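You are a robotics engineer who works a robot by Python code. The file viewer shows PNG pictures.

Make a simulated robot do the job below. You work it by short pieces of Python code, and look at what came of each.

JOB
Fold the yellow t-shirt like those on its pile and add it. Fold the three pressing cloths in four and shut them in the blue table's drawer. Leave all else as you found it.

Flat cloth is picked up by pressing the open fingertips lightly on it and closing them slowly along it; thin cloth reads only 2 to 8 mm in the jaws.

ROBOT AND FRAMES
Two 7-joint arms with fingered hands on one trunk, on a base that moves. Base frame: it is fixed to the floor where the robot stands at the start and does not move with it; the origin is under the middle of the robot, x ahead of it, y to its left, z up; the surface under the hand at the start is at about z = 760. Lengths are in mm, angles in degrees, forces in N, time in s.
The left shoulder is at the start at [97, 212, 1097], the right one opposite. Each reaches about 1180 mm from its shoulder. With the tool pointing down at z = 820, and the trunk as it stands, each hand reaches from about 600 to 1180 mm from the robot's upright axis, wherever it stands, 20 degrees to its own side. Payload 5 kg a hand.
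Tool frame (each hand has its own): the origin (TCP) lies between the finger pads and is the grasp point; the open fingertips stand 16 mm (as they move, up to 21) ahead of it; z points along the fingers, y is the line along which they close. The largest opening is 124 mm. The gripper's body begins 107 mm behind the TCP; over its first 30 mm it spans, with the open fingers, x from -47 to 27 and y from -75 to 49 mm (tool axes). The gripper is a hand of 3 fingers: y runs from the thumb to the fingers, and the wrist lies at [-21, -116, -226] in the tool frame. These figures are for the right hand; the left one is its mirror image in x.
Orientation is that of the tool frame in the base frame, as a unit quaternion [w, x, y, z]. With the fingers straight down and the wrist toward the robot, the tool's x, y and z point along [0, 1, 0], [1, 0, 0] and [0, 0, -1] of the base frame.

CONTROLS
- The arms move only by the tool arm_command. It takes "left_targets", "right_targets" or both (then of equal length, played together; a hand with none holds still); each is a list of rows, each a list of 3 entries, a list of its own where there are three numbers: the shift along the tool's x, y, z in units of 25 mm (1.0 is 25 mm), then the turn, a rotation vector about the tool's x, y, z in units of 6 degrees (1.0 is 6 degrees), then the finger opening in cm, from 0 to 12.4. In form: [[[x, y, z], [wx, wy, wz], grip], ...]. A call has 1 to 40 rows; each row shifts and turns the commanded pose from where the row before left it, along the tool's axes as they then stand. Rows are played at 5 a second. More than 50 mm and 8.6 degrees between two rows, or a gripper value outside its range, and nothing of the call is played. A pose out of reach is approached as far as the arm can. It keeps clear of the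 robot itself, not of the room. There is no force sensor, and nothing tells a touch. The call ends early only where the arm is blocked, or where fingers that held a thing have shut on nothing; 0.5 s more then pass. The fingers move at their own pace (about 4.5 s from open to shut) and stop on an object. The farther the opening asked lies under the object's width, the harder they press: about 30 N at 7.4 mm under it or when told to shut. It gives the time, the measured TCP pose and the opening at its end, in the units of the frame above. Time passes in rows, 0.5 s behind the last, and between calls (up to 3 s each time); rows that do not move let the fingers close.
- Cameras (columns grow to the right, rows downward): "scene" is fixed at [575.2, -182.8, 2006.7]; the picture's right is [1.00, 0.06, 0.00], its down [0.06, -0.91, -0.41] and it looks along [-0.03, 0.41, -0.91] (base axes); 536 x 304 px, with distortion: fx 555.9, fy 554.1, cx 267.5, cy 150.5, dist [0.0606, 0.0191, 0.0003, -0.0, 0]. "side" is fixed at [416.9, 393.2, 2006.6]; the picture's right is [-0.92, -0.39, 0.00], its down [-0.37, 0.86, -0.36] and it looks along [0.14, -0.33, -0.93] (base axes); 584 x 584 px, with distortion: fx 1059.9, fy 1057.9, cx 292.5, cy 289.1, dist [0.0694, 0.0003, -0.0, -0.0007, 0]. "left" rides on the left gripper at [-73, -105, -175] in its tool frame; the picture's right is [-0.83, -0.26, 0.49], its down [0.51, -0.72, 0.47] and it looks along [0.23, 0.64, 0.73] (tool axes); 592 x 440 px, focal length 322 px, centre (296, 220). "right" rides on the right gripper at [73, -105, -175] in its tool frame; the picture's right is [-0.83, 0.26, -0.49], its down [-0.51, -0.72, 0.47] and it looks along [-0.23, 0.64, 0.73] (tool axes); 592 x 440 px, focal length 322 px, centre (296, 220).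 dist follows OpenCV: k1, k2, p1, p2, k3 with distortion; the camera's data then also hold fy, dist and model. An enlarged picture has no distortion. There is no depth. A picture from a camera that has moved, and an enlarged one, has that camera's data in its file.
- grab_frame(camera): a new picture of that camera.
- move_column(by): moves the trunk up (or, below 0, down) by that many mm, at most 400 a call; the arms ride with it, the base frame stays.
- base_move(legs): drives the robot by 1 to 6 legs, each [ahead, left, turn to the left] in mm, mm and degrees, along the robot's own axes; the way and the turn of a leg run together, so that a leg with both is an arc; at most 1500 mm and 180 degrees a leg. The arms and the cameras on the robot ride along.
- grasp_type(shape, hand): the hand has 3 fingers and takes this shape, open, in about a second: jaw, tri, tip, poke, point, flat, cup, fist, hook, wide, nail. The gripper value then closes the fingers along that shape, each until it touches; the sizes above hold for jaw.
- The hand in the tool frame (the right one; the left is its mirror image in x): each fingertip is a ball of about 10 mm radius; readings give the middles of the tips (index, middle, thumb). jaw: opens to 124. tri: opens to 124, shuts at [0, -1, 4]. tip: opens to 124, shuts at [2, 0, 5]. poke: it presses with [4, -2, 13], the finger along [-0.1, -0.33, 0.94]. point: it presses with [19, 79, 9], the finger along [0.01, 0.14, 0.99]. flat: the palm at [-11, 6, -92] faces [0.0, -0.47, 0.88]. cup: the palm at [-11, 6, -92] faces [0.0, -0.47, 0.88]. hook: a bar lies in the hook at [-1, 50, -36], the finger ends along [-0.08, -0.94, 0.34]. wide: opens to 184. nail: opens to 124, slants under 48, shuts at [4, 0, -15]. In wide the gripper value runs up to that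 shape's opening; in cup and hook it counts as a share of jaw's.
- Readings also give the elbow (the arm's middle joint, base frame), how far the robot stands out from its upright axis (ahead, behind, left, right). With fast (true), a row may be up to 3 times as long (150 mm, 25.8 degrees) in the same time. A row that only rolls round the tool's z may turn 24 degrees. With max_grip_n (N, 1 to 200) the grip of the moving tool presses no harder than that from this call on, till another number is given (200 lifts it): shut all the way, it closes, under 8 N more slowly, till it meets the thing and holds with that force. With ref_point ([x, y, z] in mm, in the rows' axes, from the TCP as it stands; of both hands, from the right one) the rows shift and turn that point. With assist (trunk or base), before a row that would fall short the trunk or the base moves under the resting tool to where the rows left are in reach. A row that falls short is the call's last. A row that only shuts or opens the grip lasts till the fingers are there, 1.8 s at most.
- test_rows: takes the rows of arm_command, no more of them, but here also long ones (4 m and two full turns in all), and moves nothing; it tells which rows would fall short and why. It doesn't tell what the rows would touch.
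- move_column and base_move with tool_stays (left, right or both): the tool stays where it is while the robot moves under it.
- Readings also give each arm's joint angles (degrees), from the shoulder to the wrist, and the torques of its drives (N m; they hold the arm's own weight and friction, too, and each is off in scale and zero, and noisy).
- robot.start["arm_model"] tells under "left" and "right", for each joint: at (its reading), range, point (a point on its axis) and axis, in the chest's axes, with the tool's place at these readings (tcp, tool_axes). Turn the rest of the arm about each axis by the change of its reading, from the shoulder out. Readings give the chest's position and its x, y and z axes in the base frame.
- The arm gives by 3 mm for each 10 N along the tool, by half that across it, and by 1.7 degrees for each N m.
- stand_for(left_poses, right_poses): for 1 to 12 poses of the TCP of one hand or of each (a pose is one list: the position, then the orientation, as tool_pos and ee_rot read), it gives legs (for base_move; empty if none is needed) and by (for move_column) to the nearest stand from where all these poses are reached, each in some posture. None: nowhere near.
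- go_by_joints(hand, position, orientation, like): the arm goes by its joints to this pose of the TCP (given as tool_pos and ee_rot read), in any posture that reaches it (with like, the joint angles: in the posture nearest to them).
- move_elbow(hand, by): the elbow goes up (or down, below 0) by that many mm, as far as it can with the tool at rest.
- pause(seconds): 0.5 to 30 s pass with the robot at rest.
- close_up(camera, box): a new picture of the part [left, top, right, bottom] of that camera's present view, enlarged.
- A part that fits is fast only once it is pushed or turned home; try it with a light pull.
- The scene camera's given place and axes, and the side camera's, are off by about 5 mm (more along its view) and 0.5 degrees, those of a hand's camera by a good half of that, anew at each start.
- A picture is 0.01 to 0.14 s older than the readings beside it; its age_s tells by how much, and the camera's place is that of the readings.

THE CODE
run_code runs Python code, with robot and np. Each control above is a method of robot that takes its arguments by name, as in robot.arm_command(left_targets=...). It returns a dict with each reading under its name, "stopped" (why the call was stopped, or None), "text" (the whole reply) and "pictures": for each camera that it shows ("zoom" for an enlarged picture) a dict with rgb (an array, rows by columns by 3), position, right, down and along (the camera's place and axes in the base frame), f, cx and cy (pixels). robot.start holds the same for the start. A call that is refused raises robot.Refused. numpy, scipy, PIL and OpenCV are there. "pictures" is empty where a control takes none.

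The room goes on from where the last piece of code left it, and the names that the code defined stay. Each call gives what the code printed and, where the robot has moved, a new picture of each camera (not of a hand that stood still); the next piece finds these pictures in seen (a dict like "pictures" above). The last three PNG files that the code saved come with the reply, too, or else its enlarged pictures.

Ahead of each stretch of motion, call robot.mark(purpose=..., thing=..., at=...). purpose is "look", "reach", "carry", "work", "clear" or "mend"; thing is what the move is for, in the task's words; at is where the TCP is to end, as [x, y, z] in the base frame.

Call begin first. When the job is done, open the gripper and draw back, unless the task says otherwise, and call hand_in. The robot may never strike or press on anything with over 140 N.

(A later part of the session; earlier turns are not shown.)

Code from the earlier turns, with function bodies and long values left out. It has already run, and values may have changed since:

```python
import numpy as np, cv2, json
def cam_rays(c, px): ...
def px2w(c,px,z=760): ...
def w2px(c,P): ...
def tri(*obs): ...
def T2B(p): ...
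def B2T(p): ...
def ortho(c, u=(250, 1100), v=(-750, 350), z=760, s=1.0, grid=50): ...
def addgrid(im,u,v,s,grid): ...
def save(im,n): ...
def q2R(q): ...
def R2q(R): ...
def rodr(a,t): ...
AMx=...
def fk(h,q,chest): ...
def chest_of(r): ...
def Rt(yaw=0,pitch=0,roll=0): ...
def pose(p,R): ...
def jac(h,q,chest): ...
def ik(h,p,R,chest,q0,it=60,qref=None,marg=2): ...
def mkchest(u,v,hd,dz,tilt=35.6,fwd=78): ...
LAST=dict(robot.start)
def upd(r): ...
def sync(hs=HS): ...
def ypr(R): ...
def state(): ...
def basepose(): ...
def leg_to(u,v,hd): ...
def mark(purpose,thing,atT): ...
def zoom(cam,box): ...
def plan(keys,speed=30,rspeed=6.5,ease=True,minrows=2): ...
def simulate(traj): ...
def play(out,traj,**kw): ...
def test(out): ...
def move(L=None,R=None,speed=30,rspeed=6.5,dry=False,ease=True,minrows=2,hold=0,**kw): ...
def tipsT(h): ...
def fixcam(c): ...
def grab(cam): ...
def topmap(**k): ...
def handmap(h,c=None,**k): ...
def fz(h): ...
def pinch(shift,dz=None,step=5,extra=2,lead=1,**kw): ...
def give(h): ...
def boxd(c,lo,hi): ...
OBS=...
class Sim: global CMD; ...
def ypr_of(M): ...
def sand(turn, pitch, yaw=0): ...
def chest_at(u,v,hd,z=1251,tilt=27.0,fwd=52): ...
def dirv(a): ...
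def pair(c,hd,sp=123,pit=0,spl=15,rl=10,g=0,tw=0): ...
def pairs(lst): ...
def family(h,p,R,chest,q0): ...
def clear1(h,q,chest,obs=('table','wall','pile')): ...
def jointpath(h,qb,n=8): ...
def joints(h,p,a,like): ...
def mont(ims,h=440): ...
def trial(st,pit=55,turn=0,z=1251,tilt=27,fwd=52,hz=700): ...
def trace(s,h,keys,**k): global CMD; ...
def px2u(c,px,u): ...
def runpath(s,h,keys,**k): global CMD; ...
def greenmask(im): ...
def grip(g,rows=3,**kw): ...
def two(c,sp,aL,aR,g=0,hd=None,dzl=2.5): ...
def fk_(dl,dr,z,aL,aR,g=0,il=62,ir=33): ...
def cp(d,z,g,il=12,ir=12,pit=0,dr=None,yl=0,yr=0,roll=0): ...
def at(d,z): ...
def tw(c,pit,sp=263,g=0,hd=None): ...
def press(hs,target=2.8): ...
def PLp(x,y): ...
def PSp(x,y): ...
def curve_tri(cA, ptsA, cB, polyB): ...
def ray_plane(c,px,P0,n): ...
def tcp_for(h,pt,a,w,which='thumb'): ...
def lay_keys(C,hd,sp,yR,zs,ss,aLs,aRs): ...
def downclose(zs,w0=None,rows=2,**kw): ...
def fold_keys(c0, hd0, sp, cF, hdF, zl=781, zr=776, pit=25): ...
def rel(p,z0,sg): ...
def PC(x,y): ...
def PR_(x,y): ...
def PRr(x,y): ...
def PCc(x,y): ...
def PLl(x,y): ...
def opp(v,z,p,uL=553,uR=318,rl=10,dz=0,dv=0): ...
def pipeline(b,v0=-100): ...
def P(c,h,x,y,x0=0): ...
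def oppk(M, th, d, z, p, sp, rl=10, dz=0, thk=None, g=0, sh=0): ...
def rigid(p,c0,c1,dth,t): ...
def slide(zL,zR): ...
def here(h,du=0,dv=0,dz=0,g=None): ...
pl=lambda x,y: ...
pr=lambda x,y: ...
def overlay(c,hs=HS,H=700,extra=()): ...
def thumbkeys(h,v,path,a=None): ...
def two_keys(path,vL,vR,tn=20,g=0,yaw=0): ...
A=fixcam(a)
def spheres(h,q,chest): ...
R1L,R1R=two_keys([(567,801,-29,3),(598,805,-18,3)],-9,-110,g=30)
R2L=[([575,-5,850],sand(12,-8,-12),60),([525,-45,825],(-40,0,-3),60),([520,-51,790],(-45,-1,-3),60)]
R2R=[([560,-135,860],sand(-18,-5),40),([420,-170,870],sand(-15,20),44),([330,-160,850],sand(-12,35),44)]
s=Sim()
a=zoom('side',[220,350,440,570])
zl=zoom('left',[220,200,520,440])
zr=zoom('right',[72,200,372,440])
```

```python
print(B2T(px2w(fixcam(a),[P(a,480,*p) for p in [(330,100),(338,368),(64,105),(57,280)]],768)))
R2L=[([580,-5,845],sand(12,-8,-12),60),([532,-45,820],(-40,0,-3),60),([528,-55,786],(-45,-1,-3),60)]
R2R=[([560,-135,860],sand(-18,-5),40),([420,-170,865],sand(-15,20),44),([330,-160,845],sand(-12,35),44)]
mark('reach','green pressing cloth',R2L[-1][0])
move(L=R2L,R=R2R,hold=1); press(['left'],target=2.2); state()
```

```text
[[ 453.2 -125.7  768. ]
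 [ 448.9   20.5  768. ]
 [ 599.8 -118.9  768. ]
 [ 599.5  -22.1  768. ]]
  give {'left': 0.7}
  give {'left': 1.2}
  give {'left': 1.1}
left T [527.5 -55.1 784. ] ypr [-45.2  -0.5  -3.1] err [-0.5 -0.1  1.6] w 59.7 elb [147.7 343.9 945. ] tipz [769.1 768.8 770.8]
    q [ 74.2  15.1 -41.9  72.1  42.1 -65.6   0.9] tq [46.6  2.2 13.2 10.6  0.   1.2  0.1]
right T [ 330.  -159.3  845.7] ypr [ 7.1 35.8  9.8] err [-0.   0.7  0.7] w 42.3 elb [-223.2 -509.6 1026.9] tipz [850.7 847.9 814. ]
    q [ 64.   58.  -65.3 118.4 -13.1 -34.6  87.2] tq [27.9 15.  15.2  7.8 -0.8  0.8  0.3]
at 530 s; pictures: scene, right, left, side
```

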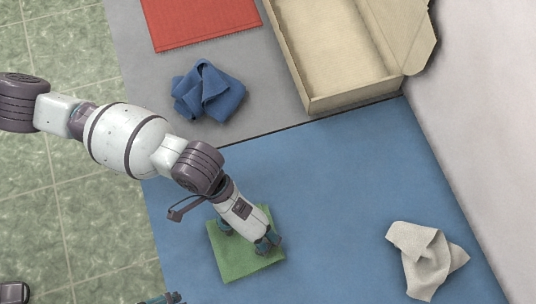

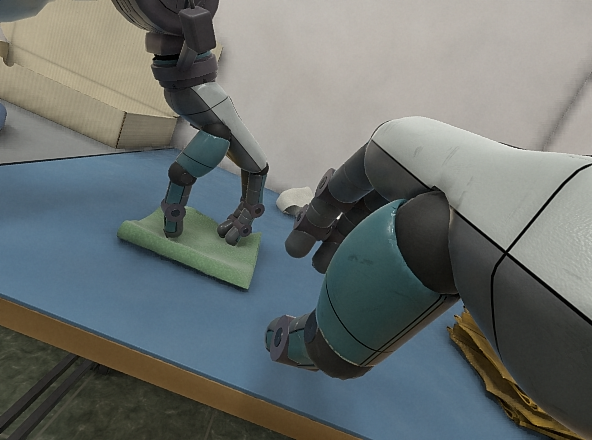

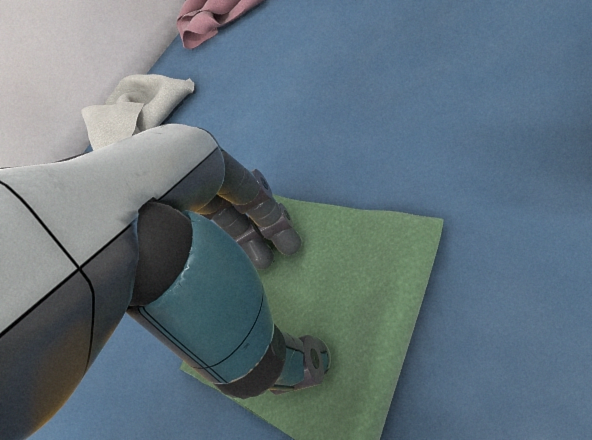

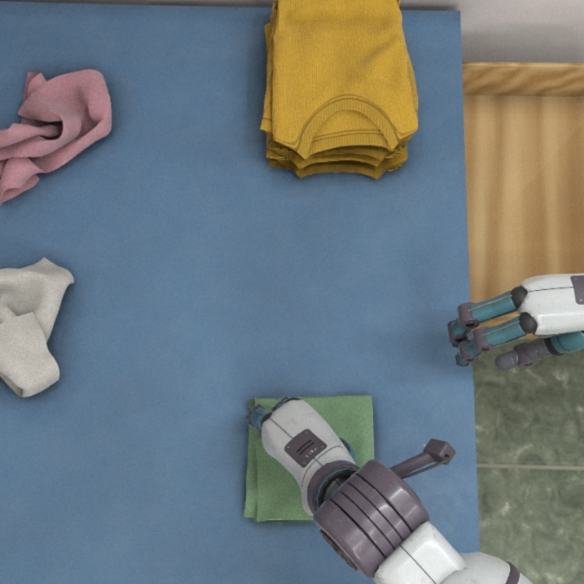

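```python
SL=[here('left',-80),here('left',-153)]
SR=[([285,-125,805],sand(-8,45),44),([268,-62,762],sand(-4,50),44)]
s=Sim(); s.move(L=SL,R=SR,name='slide',speed=20)
mark('carry','green pressing cloth',SL[-1][0])
move(L=SL,R=SR,speed=20); state()
zr=zoom('right',[130,170,400,400]); a=zoom('side',[340,350,560,570]); save(mont([a['rgb'],zr['rgb']],560),'a.png')
```

```text
slide 10 rows | l-table:50(mcp,3)
     left err 0.3 lim (np.float64(38.0), 2) q [ 63.  21. -44.  98.  34. -74.  15.] elb [ 85. 403. 888.]
     right err 0.1 lim (np.float64(24.0), 4) q [ 41.  44. -61. 117. -58. -46.  98.] elb [-278. -416.  892.]
left T [374.6 -54.9 783.5] ypr [-45.2  -0.6  -3.2] err [-0.4  0.1  1.1] w 59.1 elb [ 81.5 402.3 885. ] tipz [768.6 767.  770.3]
    q [ 62.2  20.5 -43.3  98.8  33.9 -73.8  15. ] tq [37.8  1.9 13.   9.5  0.1  1.   0.1]
right T [268.  -61.7 762.5] ypr [ 3.1 50.2  2.2] err [-0.   0.3  0.5] w 42.3 elb [-277.6 -415.8  891. ] tipz [773.  773.5 725.3]
    q [ 41.3  43.8 -60.9 116.8 -58.5 -46.1  97.5] tq [21.5 11.   9.8 12.4 -1.   0.1  0.2]
at 532 s; pictures: scene, right, left, side, a.png
```

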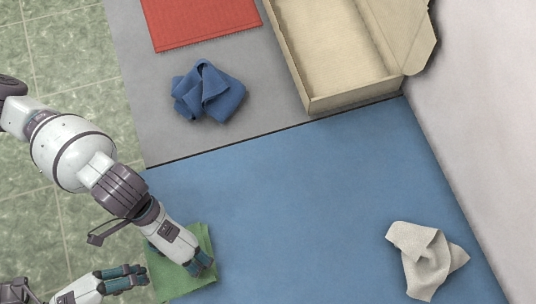

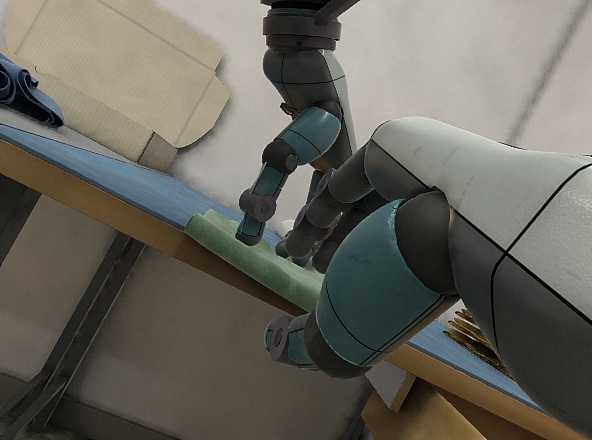

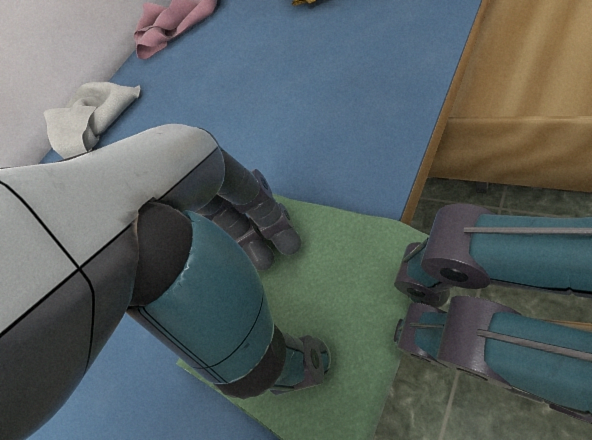

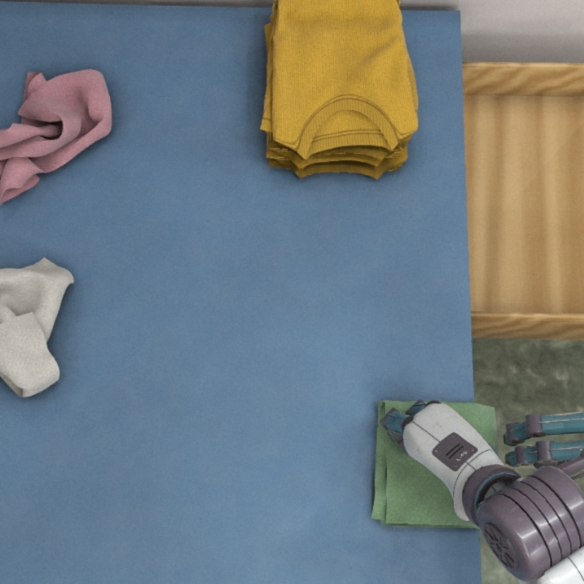

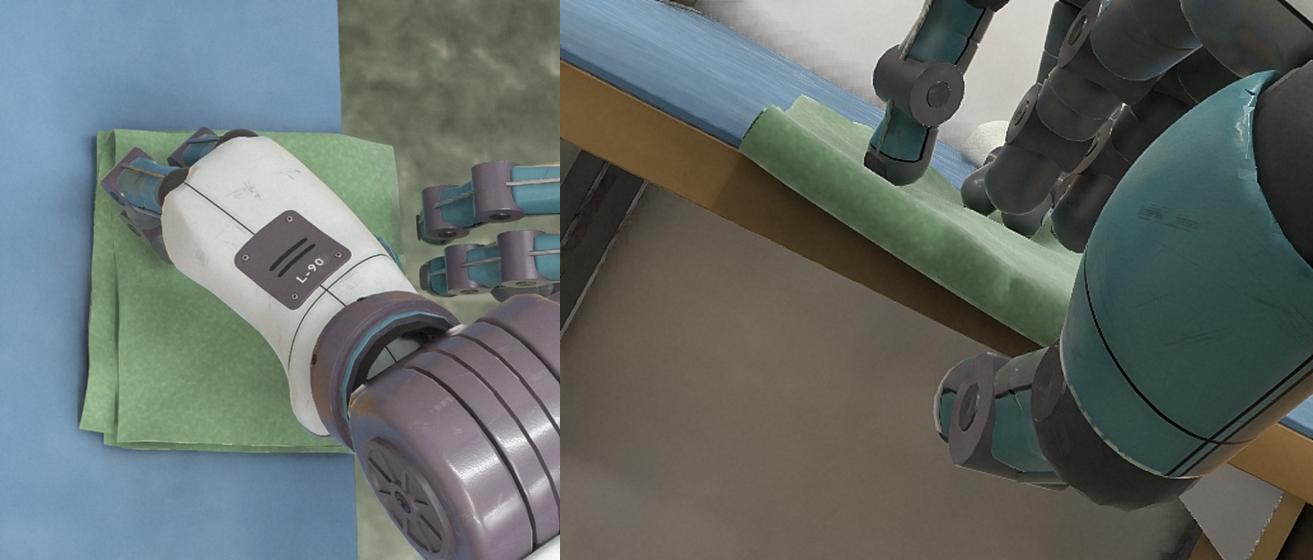

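```python
a50=(0,50,0)
KR=[([270,-50,765],a50,56)]+thumbkeys('right',-45,[(290,734,56),(318,735,56),(316,752,42),(318,765,30)],a50)
KL=[([380,-48,825],(-45,-1,-3),60),([420,20,880],(-40,5,-6),60),([450,70,915],(-35,8,-8),60),([462,85,925],(-33,10,-8),60),([470,95,930],(-32,10,-8),60)]
sp=[18,28,18,5,5]
s=Sim(); s.move(L=KL,R=KR,name='in',speed=sp)
mark('reach','green pressing cloth',KR[-1][0])
move(L=KL,R=KR,speed=sp); state(); print(tipsT('right'))
zr=zoom('right',[130,170,400,400]); a=zoom('side',[340,350,560,570]); save(mont([a['rgb'],zr['rgb']],560),'a.png')
```

```text
in 19 rows | l-table:59(mcp,0), r-table:43(mcp,10)
     left err 0.3 lim (np.float64(37.0), 6) q [ 63.  32. -27. 106.  41. -73.  19.] elb [ 87. 496. 925.]
     right err 0.2 lim (np.float64(27.0), 4) q [ 47.  37. -61. 113. -51. -49.  89.] elb [-222. -384.  874.]
left T [469.4  95.8 930.6] ypr [-32.4  10.3  -7.9] err [-0.6  0.8  0.6] w 59.1 elb [ 87.  500.3 927.9] tipz [923.8 920.3 909.8]
    q [ 63.1  32.2 -27.5 105.7  41.7 -72.7  19.4] tq [38.1 10.3 15.4  8.3 -0.1  1.8  0.2]
right T [331.4 -44.8 782.2] ypr [ 0.1 50.   0. ] err [0.  0.2 0.8] w 29.7 elb [-221.2 -385.5  876.1] tipz [787.2 788.1 749.6]
    q [ 47.6  37.5 -61.3 112.7 -51.2 -48.9  88.7] tq [25.9  7.5 10.5 12.2 -1.2  0.3  0.1]
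[[350.4 -37.2 797.2]
 [350.9 -59.3 798.1]
 [317.7 -44.7 759.6]]
at 536 s; pictures: scene, right, left, side, a.png
```

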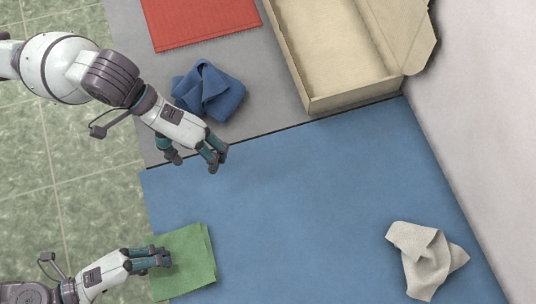

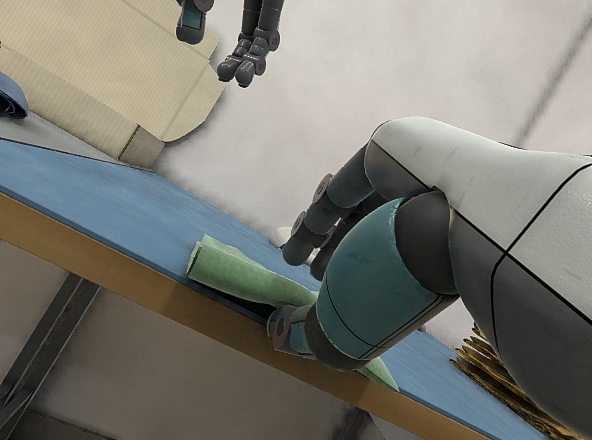

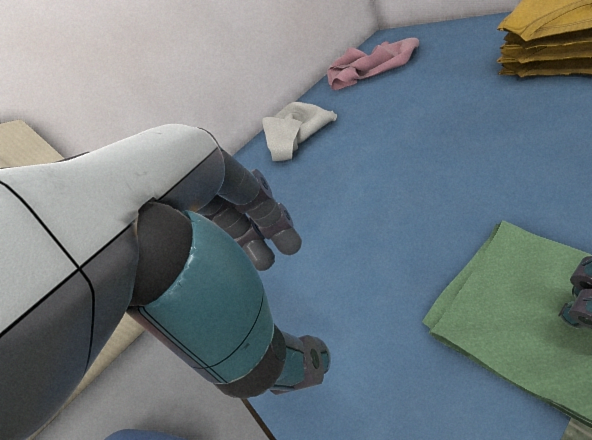

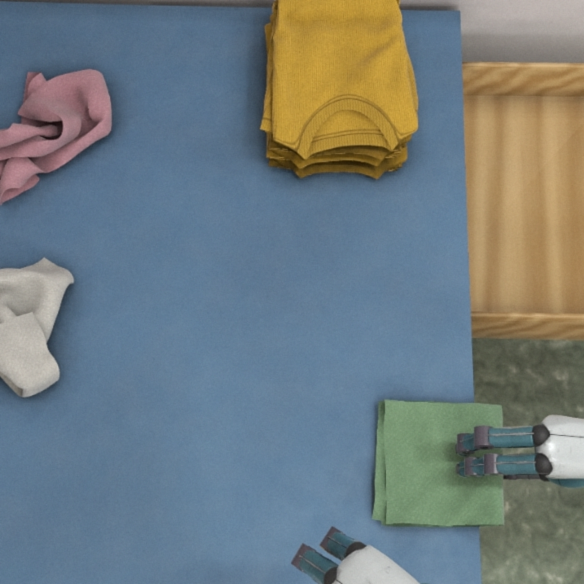

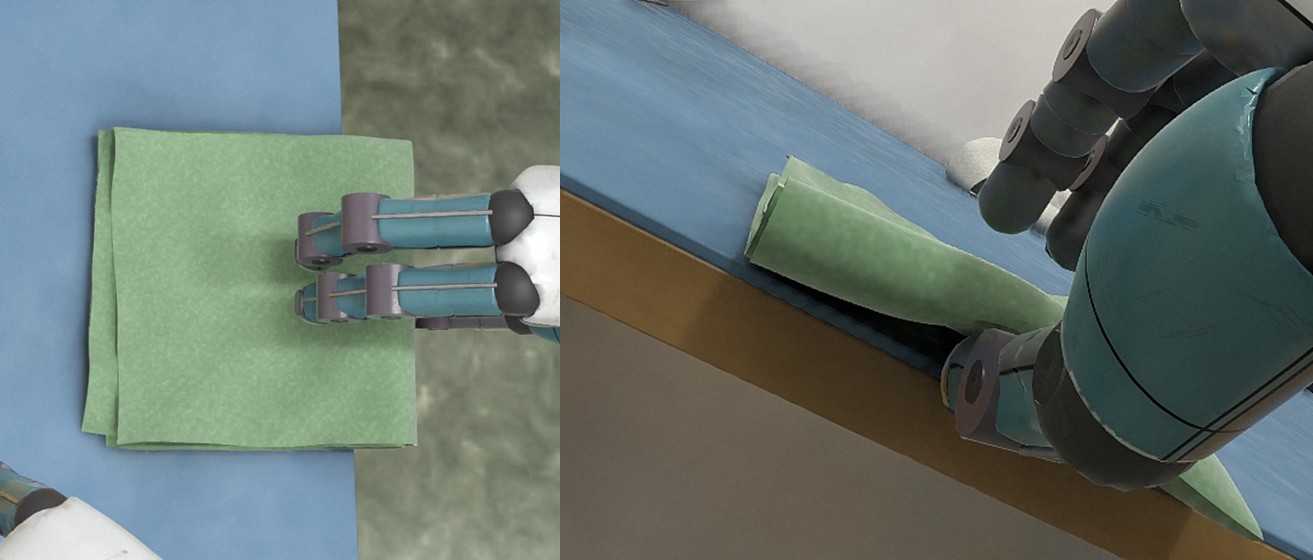

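```python
KR=thumbkeys('right',-45,[(318,768,0)],a50)
move(R=KR,speed=3.5,hold=2,max_grip_n=10); state(); print(np.array(LAST['right_fingertips']))
vd=-520
CR=[([318,-50,830],(0,36,0),0),([305,-90,905],(0,22,0),0),([262,-280,915],(0,15,0),0),([255,-470,880],(0,14,0),0),([270,vd,825],(0,14,0),0)]
LR=[([298,vd,782],(0,15,0),0),([272,vd,755],(0,15,0),0),([232,vd,720],(0,13,0),0),([203,vd,688],(0,7,0),0),([190,vd,668],(0,0,0),0)]
s=Sim(); s.move(R=CR,name='carry'); s.move(R=LR,name='lay')
move(R=CR+LR,dry=True)
zr=zoom('right',[130,170,400,400]); a=zoom('side',[340,350,560,570]); save(mont([a['rgb'],zr['rgb']],560),'a.png')
```

```text
left T [469.4  95.6 930.6] ypr [-32.4  10.3  -7.9] err [-0.6  0.6  0.6] w 59.1 elb [ 87.  500.3 927.9] tipz [923.8 920.3 909.8]
    q [ 63.1  32.2 -27.5 105.7  41.7 -72.7  19.4] tq [37.9 10.  15.   8.4 -0.2  1.8  0.2]
right T [322.  -44.5 773.2] ypr [ 0.1 50.   0. ] err [0.2 0.5 0.3] w 0.0 elb [-229.4 -384.4  873. ] tipz [764.2 764.1 750.2]
    q [ 46.2  37.7 -61.3 112.7 -53.  -48.8  89.7] tq [24.2  8.2  9.9 11.8 -1.   0.2  0.2]
[[  9.1   6.3   5.9]
 [-16.3   5.8   5.5]
 [  0.2 -13.3   4.4]]
carry 22 rows | r-wall:54(elbow,18)
     right err 0.2 lim (np.float64(15.0), 4) q [ 65.  77. -58.  98.  62. -23.  19.] elb [-319. -562. 1149.]
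lay 9 rows | r-dfront:27(mcp,8), r-dfloor:49(mcp,8)
     right err 0.0 lim (np.float64(48.0), 4) q [ 61.  74. -65.  92.  63. -25.  14.] elb [-311. -553. 1113.]
 sim right 30 rows maxerr 0.1 elbow min [-336.4 -566.   882. ] end [-310.6 -553.5 1112.7] q [ 60.6  73.6 -64.7  92.   63.5 -25.1  14.5]
every row is in reach
right fingertips at the last pose, as now bent (base frame): [[372.0, -402.0, 662.0], [380.0, -426.0, 663.0], [358.0, -417.0, 663.0]]
at 538 s; pictures: scene, right, side, a.png
```

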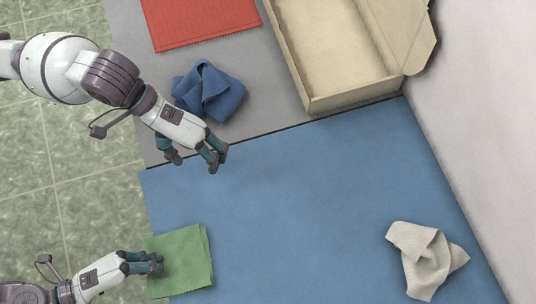

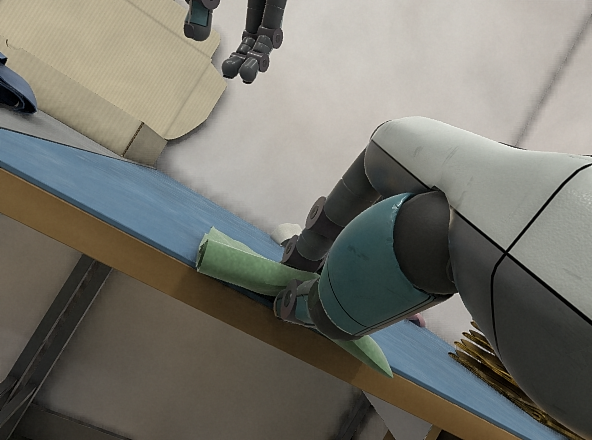

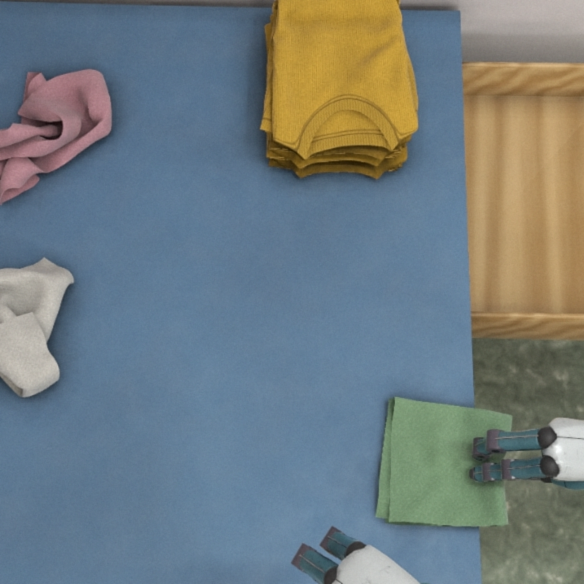

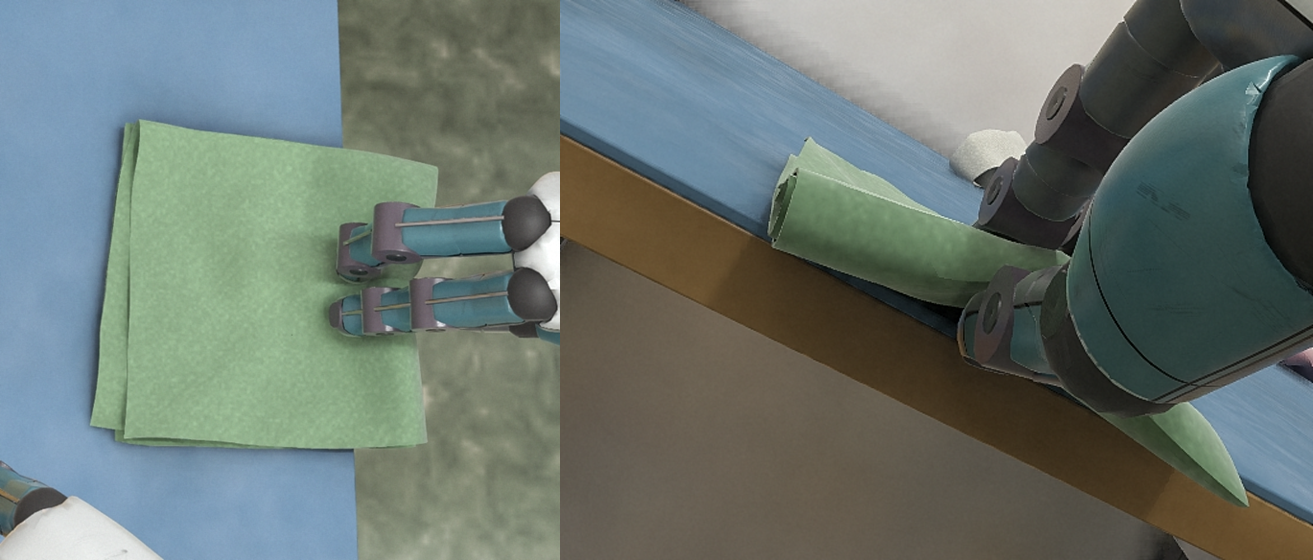

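```python
mark('carry','green pressing cloth',LR[-1][0])
move(R=CR,speed=[20,24,34,34,22]); state(); print(np.array(LAST['right_fingertips']))
zr=zoom('right',[100,170,460,440]); a=zoom('side',[424,20,584,200]); zl=zoom('left',[400,0,592,160]); save(mont([a['rgb'],zr['rgb'],zl['rgb']],500),'a.png')
```

```text
left T [469.6  95.5 930.6] ypr [-32.4  10.1  -8. ] err [-0.4  0.5  0.6] w 59.1 elb [ 87.  500.3 927.9] tipz [923.7 920.1 909.9]
    q [ 63.   32.2 -27.5 105.6  41.7 -72.6  19.4] tq [38.3 10.  15.8  8.8 -0.1  1.8  0.2]
right T [ 269.9 -519.6  825.4] ypr [ 0.1 14.1 -0.1] err [-0.1  0.4  0.4] w 0.0 elb [-318.5 -562.  1151. ] tipz [810.8 812.6 807.3]
    q [ 66.   77.4 -58.7  98.3  62.1 -23.   18.6] tq [25.6 28.1 18.4  2.7  0.1  1.9  0.2]
[[  8.9   7.1   6.5]
 [-16.1   4.9   4.1]
 [  0.2 -12.7   5.2]]
at 544 s; pictures: scene, right, side, a.png
```

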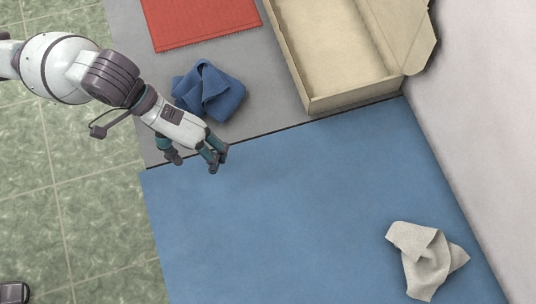

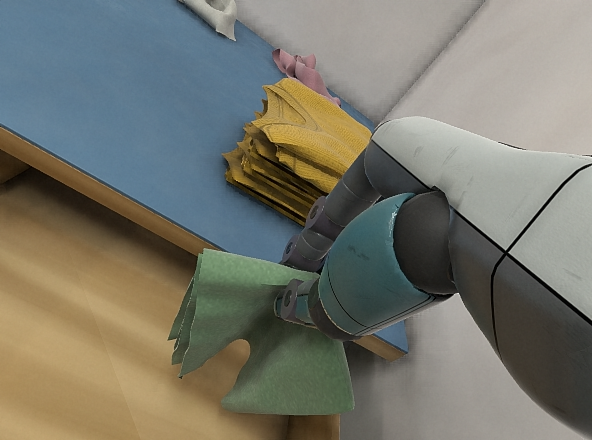

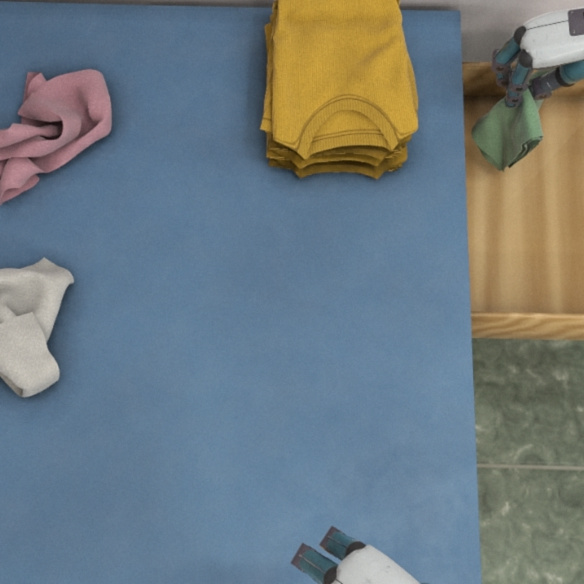

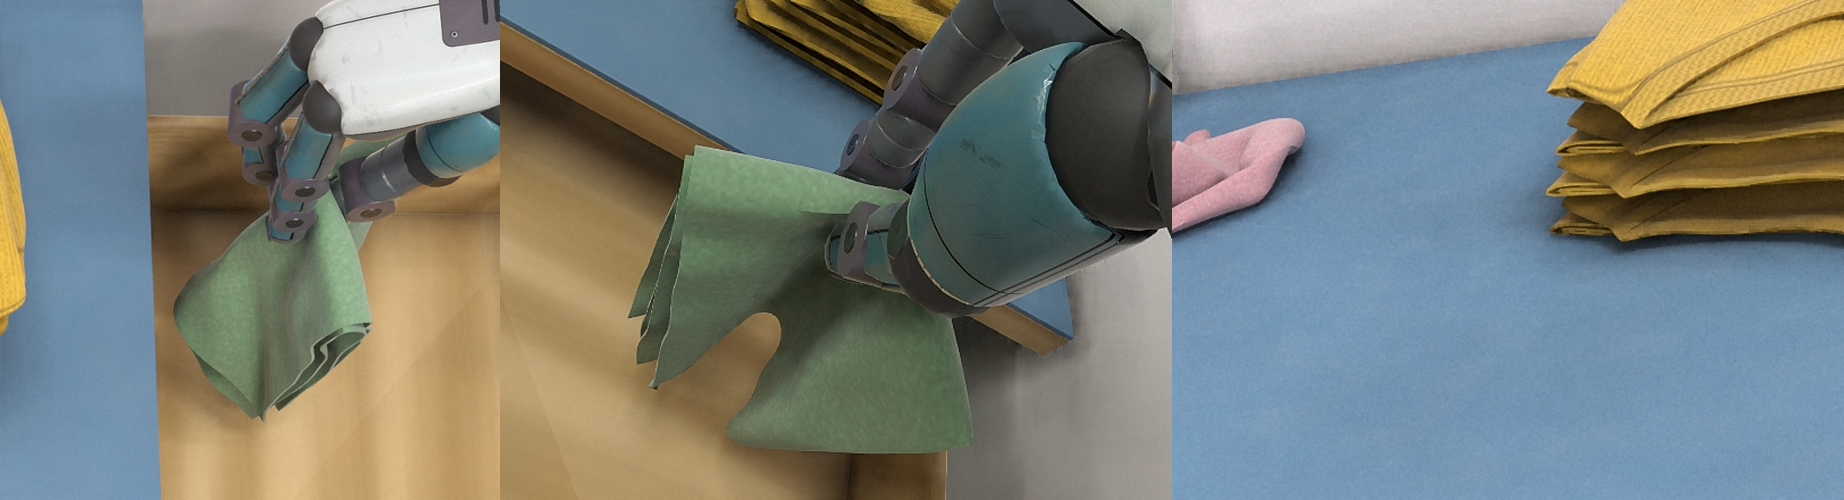

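```python
A=fixcam(a); w1=500
ps=lambda x,y:(A,P(a,500,x,y)); pr=lambda x,y:(zr,P(zr,500,x,y,w1))
for n,o in [('foldL',[ps(370,323),pr(695,148)]),('lowL top',[ps(262,421),pr(629,318)]),('lowL bot',[ps(280,408),pr(656,388)]),('ridge',[ps(175,310),pr(768,312)])]:
    X,e=tri(*o); print(n,B2T(X),e)
for n,p in [('foldR',(970,442)),('lowR',(728,435))]:
    print(n,[B2T(px2w(zr,[P(zr,500,*p,w1)],z))[0].round() for z in (810,790,770,720,700,690)])
print(B2T(zr['position']))
```

```text
foldL [ 246.1 -450.3  836.2] [3.2, 3.2]
lowL top [ 267.4 -470.1  697. ] [1.1, 1.1]
lowL bot [ 253.9 -495.1  671. ] [4.9, 4.9]
ridge [ 306.5 -535.7  688.5] [0.4, 0.4]
foldR [array([ 218., -575.,  810.]), array([ 230., -591.,  790.]), array([ 242., -607.,  770.]), array([ 271., -648.,  720.]), array([ 282., -664.,  700.]), array([ 288., -672.,  690.])]
lowR [array([ 192., -496.,  810.]), array([ 201., -503.,  790.]), array([ 209., -509.,  770.]), array([ 230., -525.,  720.]), array([ 238., -531.,  700.]), array([ 242., -534.,  690.])]
[ 125.9 -446.4  968.8]
at 544 s; pictures: none, as the robot has not moved
```

```python
TR=[([235,-505,826],(42,-8,0),0),([212,-530,822],(90,-18,0),0)]
LR=[([212,-505,785],(90,-22,0),0),([212,-465,745],(90,-26,0),0),([212,-425,705],(90,-30,0),0),([212,-398,672],(90,-32,0),0)]
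s=Sim(); s.move(R=TR,name='turn'); s.move(R=LR,name='lay')
move(R=TR,rspeed=7); state()
zr=zoom('right',[100,170,460,440]); a=zoom('side',[424,20,584,200]); save(mont([a['rgb'],zr['rgb']],560),'a.png')
```

```text
turn 17 rows | r-wall:45(fore,6)
     right err 0.1 lim (np.float64(31.0), 6) q [ 84.  65. -64.  80.  97. -84. -91.] elb [-205. -544. 1130.]
lay 9 rows | r-dleft:39(hand,8), r-dfloor:57(hand,8)
     right err 0.1 lim (np.float64(33.0), 6) q [ 77.  56. -74.  91.  73. -72. -69.] elb [-166. -509. 1062.]
left T [469.6  95.6 930.8] ypr [-32.4  10.3  -7.9] err [-0.4  0.6  0.8] w 59.1 elb [ 87.8 499.8 927. ] tipz [924.  920.5 910. ]
    q [ 63.2  32.2 -27.5 105.7  41.7 -72.8  19.4] tq [38.7 11.1 15.8  8.4 -0.1  1.7  0.2]
right T [ 212.3 -529.5  822.2] ypr [ 90.1 -18.1  -0.1] err [0.3 0.5 0.2] w 0.0 elb [-206.  -544.3 1128. ] tipz [803.8 806.8 811.3]
    q [ 84.   64.6 -63.8  80.7  96.3 -83.6 -90.9] tq [35.4 17.4 16.8  2.   0.8 -0.   0.1]
at 548 s; pictures: scene, right, side, a.png
```

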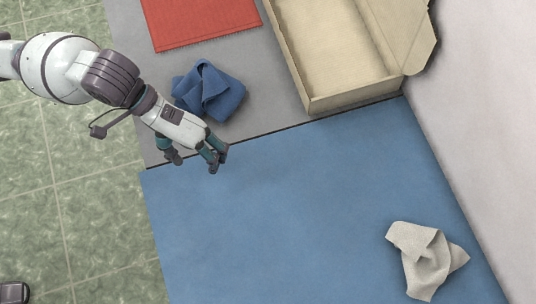

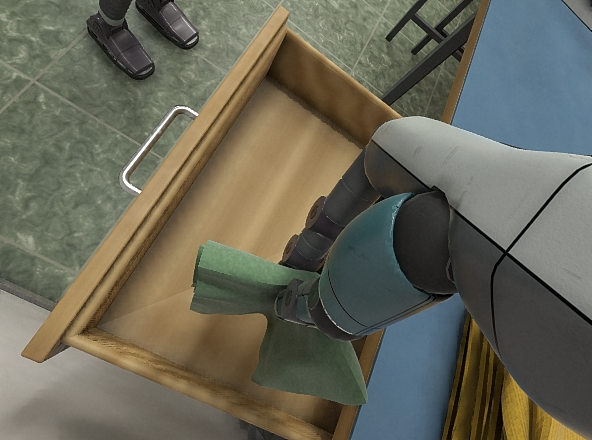

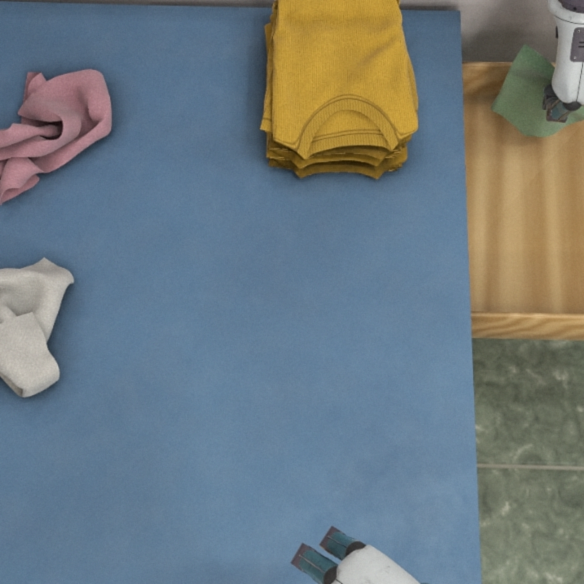

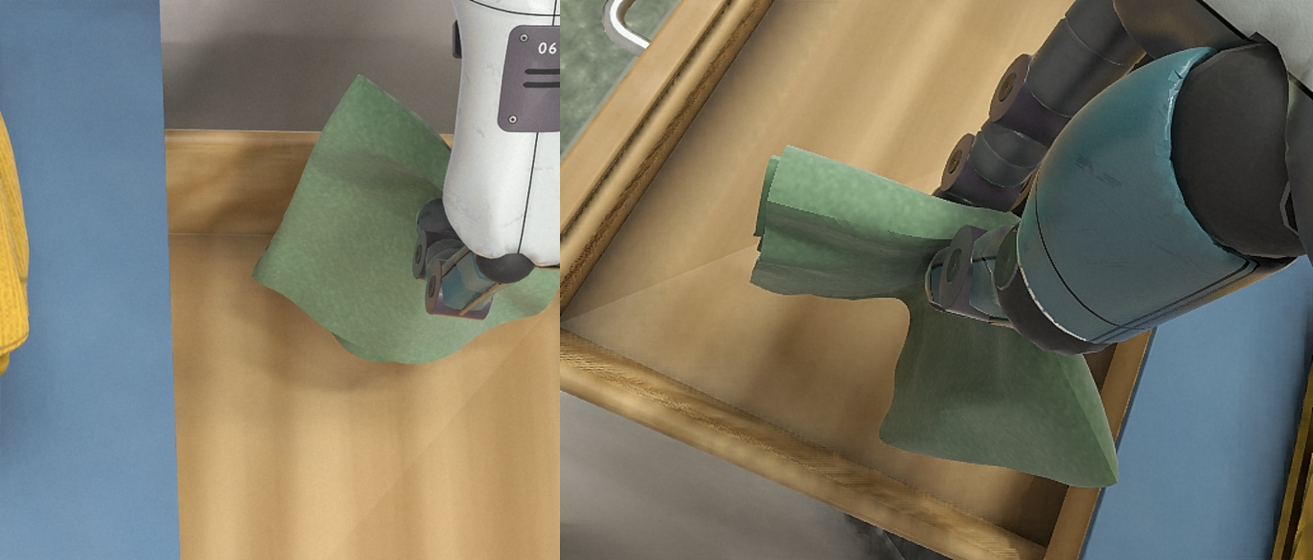

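```python
A=fixcam(a); w1=560
ps=lambda x,y:(A,P(a,560,x,y)); pr=lambda x,y:(zr,P(zr,560,x,y,w1))
for n,o in [('foldFar',[ps(359,75),pr(1116,484)]),('lowFar',[ps(254,275),pr(880,440)]),('ridge',[ps(415,363),pr(908,303)])]:
    X,e=tri(*o); print(n,B2T(X),e)
for n,p in [('foldNear',(788,147)),('lowNear',(752,280))]:
    print(n,[B2T(px2w(zr,[P(zr,560,*p,w1)],z))[0].round() for z in (835,810,790,720,700,690)])
print('floor corner',B2T(px2w(zr,[P(zr,560,562,322,w1)],648)))
c=seen['right']; print('drawer top corners',B2T(px2w(c,[[78,328],[281,47],[330,432]],718)))
```

```text
foldFar [ 265.2 -573.6  851.8] [2.5, 2.5]
lowFar [ 272.1 -604.3  642.7] [4.0, 4.0]
ridge [ 224.1 -533.3  704.5] [17.2, 17.2]
foldNear [array([ 147., -535.,  835.]), array([ 148., -529.,  810.]), array([ 149., -525.,  790.]), array([ 152., -510.,  720.]), array([ 153., -505.,  700.]), array([ 153., -503.,  690.])]
lowNear [array([ 156., -569.,  835.]), array([ 159., -569.,  810.]), array([ 160., -568.,  790.]), array([ 167., -566.,  720.]), array([ 169., -565.,  700.]), array([ 170., -565.,  690.])]
floor corner [[ 106.7 -616.7  648. ]]
drawer top corners [[ 101.  -616.3  718. ]
 [ 110.1 -263.9  718. ]
 [ 338.8 -612.2  718. ]]
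at 548 s; pictures: none, as the robot has not moved
```

```python
OBS['dfront']=([72,-650,600],[104,-225,729]); OBS['dleft']=([72,-262,630],[400,-228,719]); OBS['dright']=([72,-650,630],[400,-616,719])
LR=[([218,-515,788],(90,-21,0),0),([221,-478,750],(90,-25,0),0),([221,-436,708],(90,-29,0),0),([221,-405,673],(90,-31,0),0)]
s=Sim(); s.move(R=LR,name='lay',speed=18)
move(R=LR,speed=18); state()
zr=zoom('right',[60,140,460,440]); a=zoom('side',[424,60,584,300]); save(mont([a['rgb'],zr['rgb']],560),'a.png')
```

```text
lay 13 rows | r-wall:58(fore,0), r-dleft:42(hand,12), r-dfloor:60(hand,12)
     right err 0.2 lim (np.float64(32.0), 6) q [ 78.  55. -73.  89.  74. -72. -71.] elb [-163. -508. 1060.]
left T [469.5  95.5 931. ] ypr [-32.4  10.3  -7.9] err [-0.5  0.5  1. ] w 59.1 elb [ 87.2 500.1 928. ] tipz [924.2 920.7 910.2]
    q [ 63.1  32.2 -27.5 105.7  41.7 -72.7  19.4] tq [38.3 10.4 15.   9.3 -0.2  1.7  0. ]
right T [ 221.2 -404.8  673. ] ypr [ 89.9 -30.8  -0.2] err [0.2 0.2 0. ] w 0.0 elb [-164.1 -507.1 1057.9] tipz [653.8 657.  664.6]
    q [ 76.9  55.1 -71.8  88.8  73.9 -72.1 -70.8] tq [35.  15.7 15.9  5.3  0.6  0.   0.1]
at 552 s; pictures: scene, right, side, a.png
```

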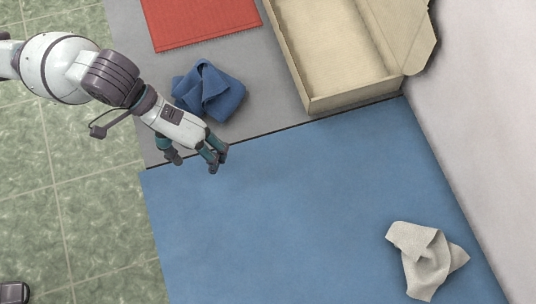

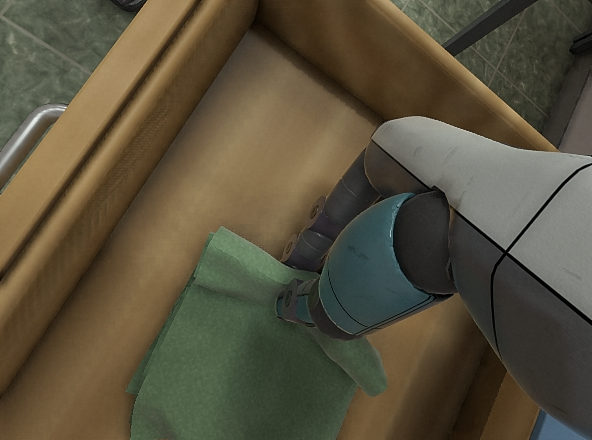

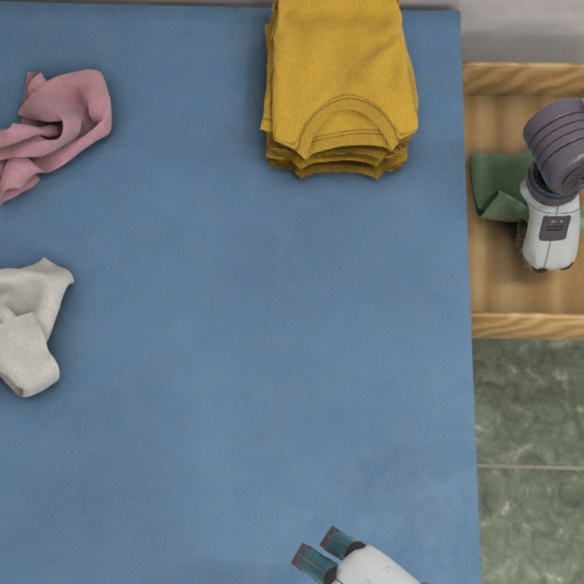

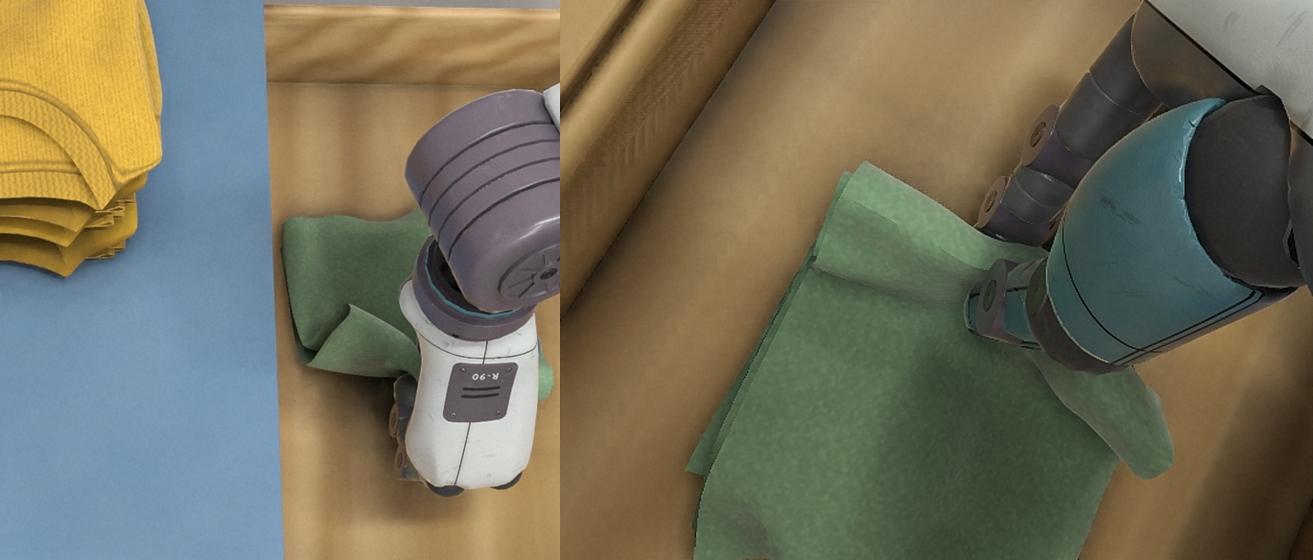

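```python
zr=zoom('right',[280,300,440,440]); a=zoom('side',[460,140,560,240]); A=fixcam(a); save(mont([a['rgb'],zr['rgb']],600),'a.png')
zl=grab('left'); save(zl['rgb'],'b.png')
```

```text
at 552 s; pictures: a.png, b.png
```

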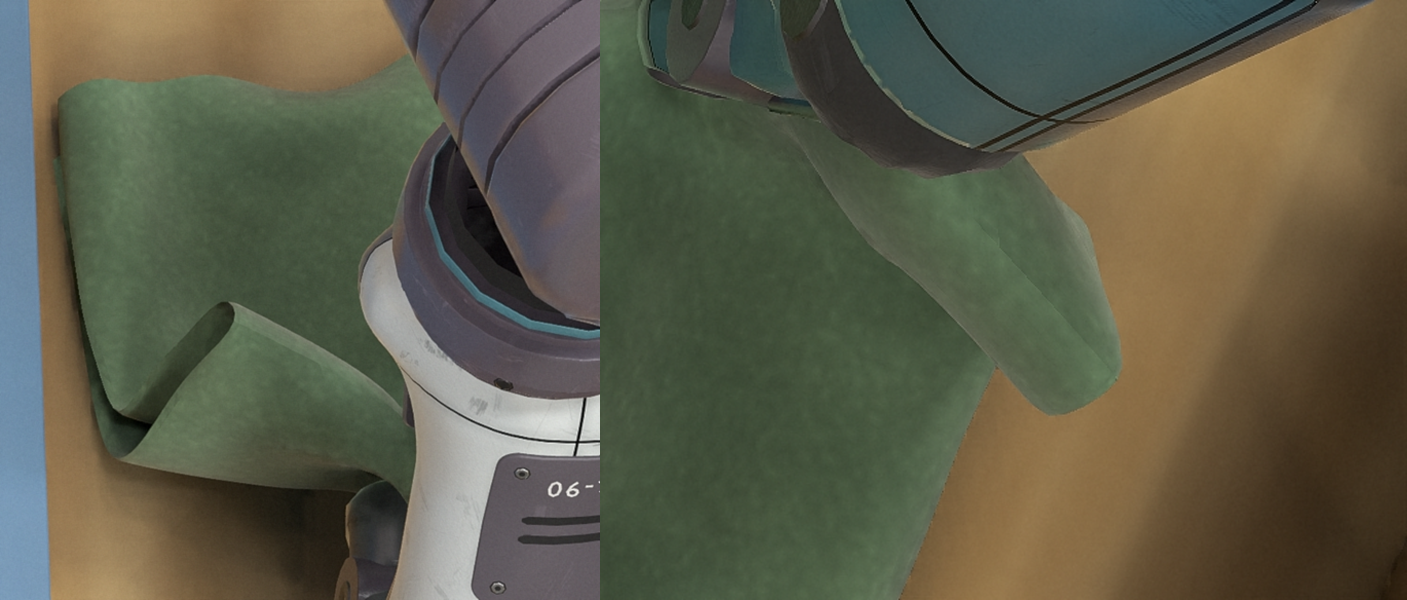

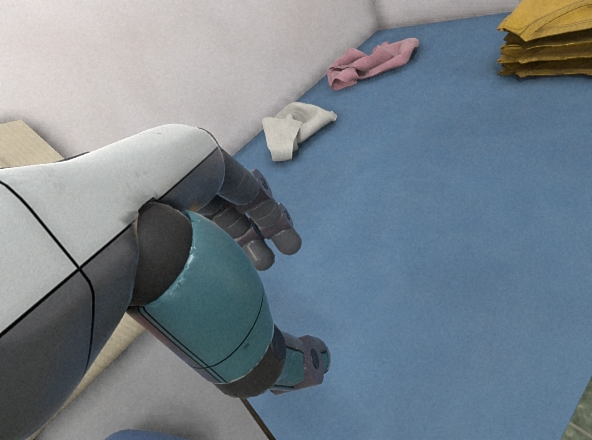

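```python
K1=[([219,-388,673],(90,-33,0),0)]
K2=[([219,-387,679],(90,-31,0),26),([226,-368,678],(90,-18,0),26),([236,-350,674],(90,-3,0),26)]
s=Sim(); s.move(R=K1,name='drag',speed=8); s.move(R=K2,name='rel',speed=[1.5,10,10])
move(R=K1+K2,speed=[8,1.5,10,10],rspeed=5); state()
zr=zoom('right',[60,140,460,440]); a=zoom('side',[424,120,584,300]); save(mont([a['rgb'],zr['rgb']],560),'a.png')
```

```text
drag 4 rows | r-dleft:23(hand,3), r-dfloor:57(hand,3)
     right err 0.1 lim (np.float64(42.0), 6) q [ 77.  54. -73.  91.  71. -73. -67.] elb [-159. -503. 1055.]
rel 10 rows | r-table:51(hand,9), r-dleft:23(hand,0), r-dfloor:58(mcp,9)
     right err 0.2 lim (np.float64(42.0), 6) q [ 72.  53. -63.  78. 102. -72. -90.] elb [-164. -495. 1034.]
left T [469.7  95.5 930.8] ypr [-32.4  10.3  -7.9] err [-0.3  0.5  0.8] w 59.1 elb [ 87.1 500.4 926.9] tipz [924.  920.5 910. ]
    q [ 63.2  32.2 -27.5 105.7  41.7 -72.8  19.4] tq [38.9 10.1 14.8  9.  -0.2  1.8  0.2]
right T [ 236.  -349.6  674.5] ypr [90.2 -3.1  0. ] err [-0.   0.4  0.5] w 26.1 elb [-165.1 -496.  1034.2] tipz [658.7 657.8 661.8]
    q [ 72.5  52.9 -63.3  78.6 102.2 -72.  -90.2] tq [36.3 17.5 15.4  5.   1.2  0.2  0.1]
at 555 s; pictures: scene, right, side, a.png
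```

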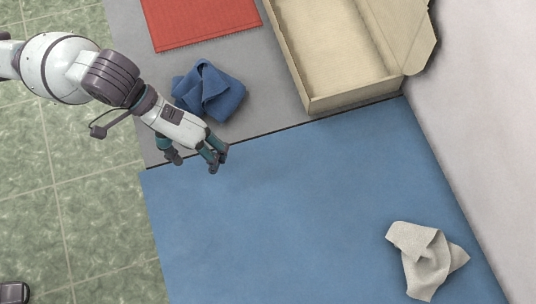

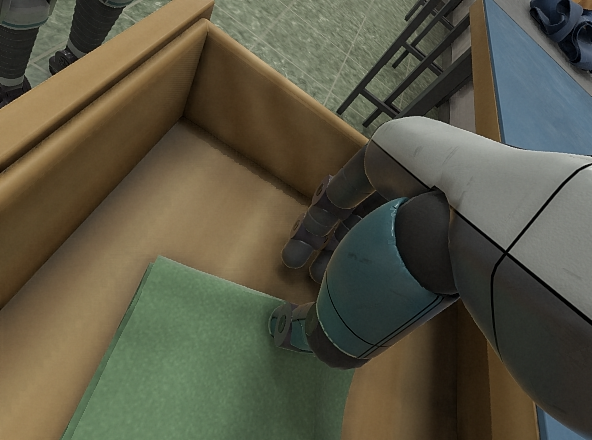

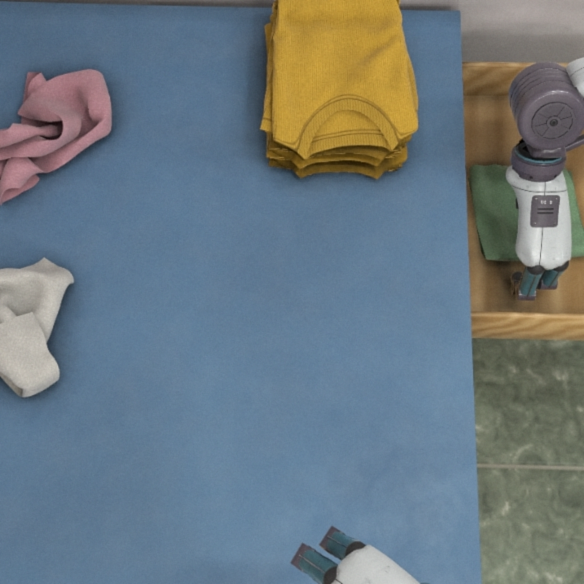

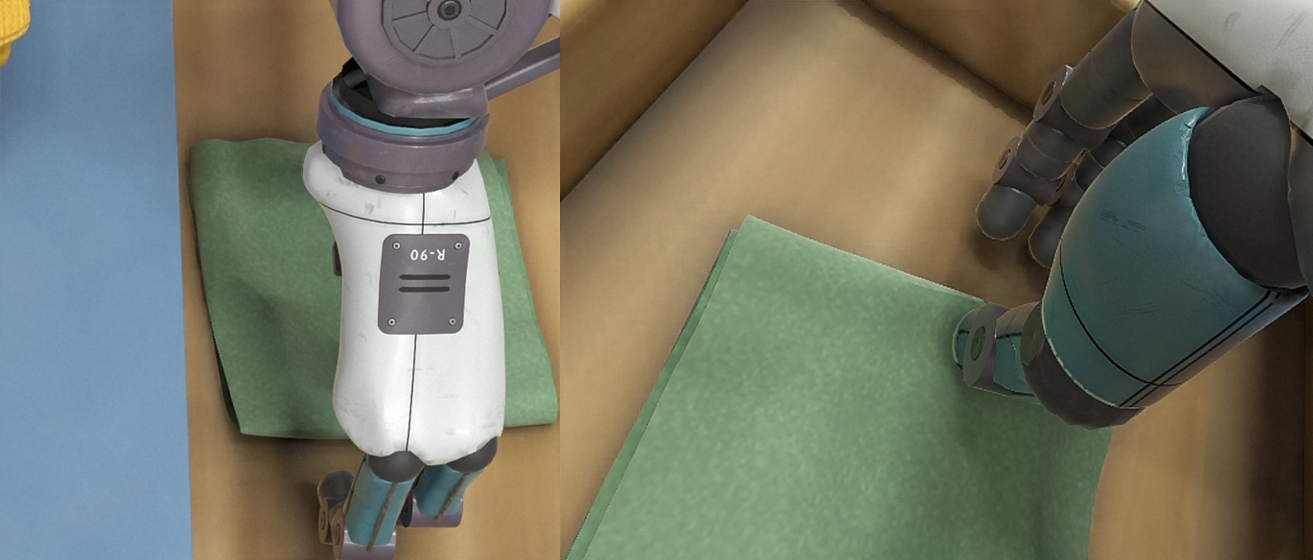

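```python
b=zoom('scene',[365,205,495,304]); B=fixcam(b); a=zoom('side',[0,240,170,410]); A=fixcam(a)
save(mont([b['rgb'],a['rgb']],700),'a.png')
save(np.hstack([ortho(B,(800,1020),(-320,-90),770,3.5,20),ortho(A,(800,1020),(-320,-90),770,3.5,20)]),'b.png')
zl=zoom('left',[245,85,355,170]); save(mont([zl['rgb']],600),'c.png')
```

```text
at 555 s; pictures: a.png, b.png, c.png
```

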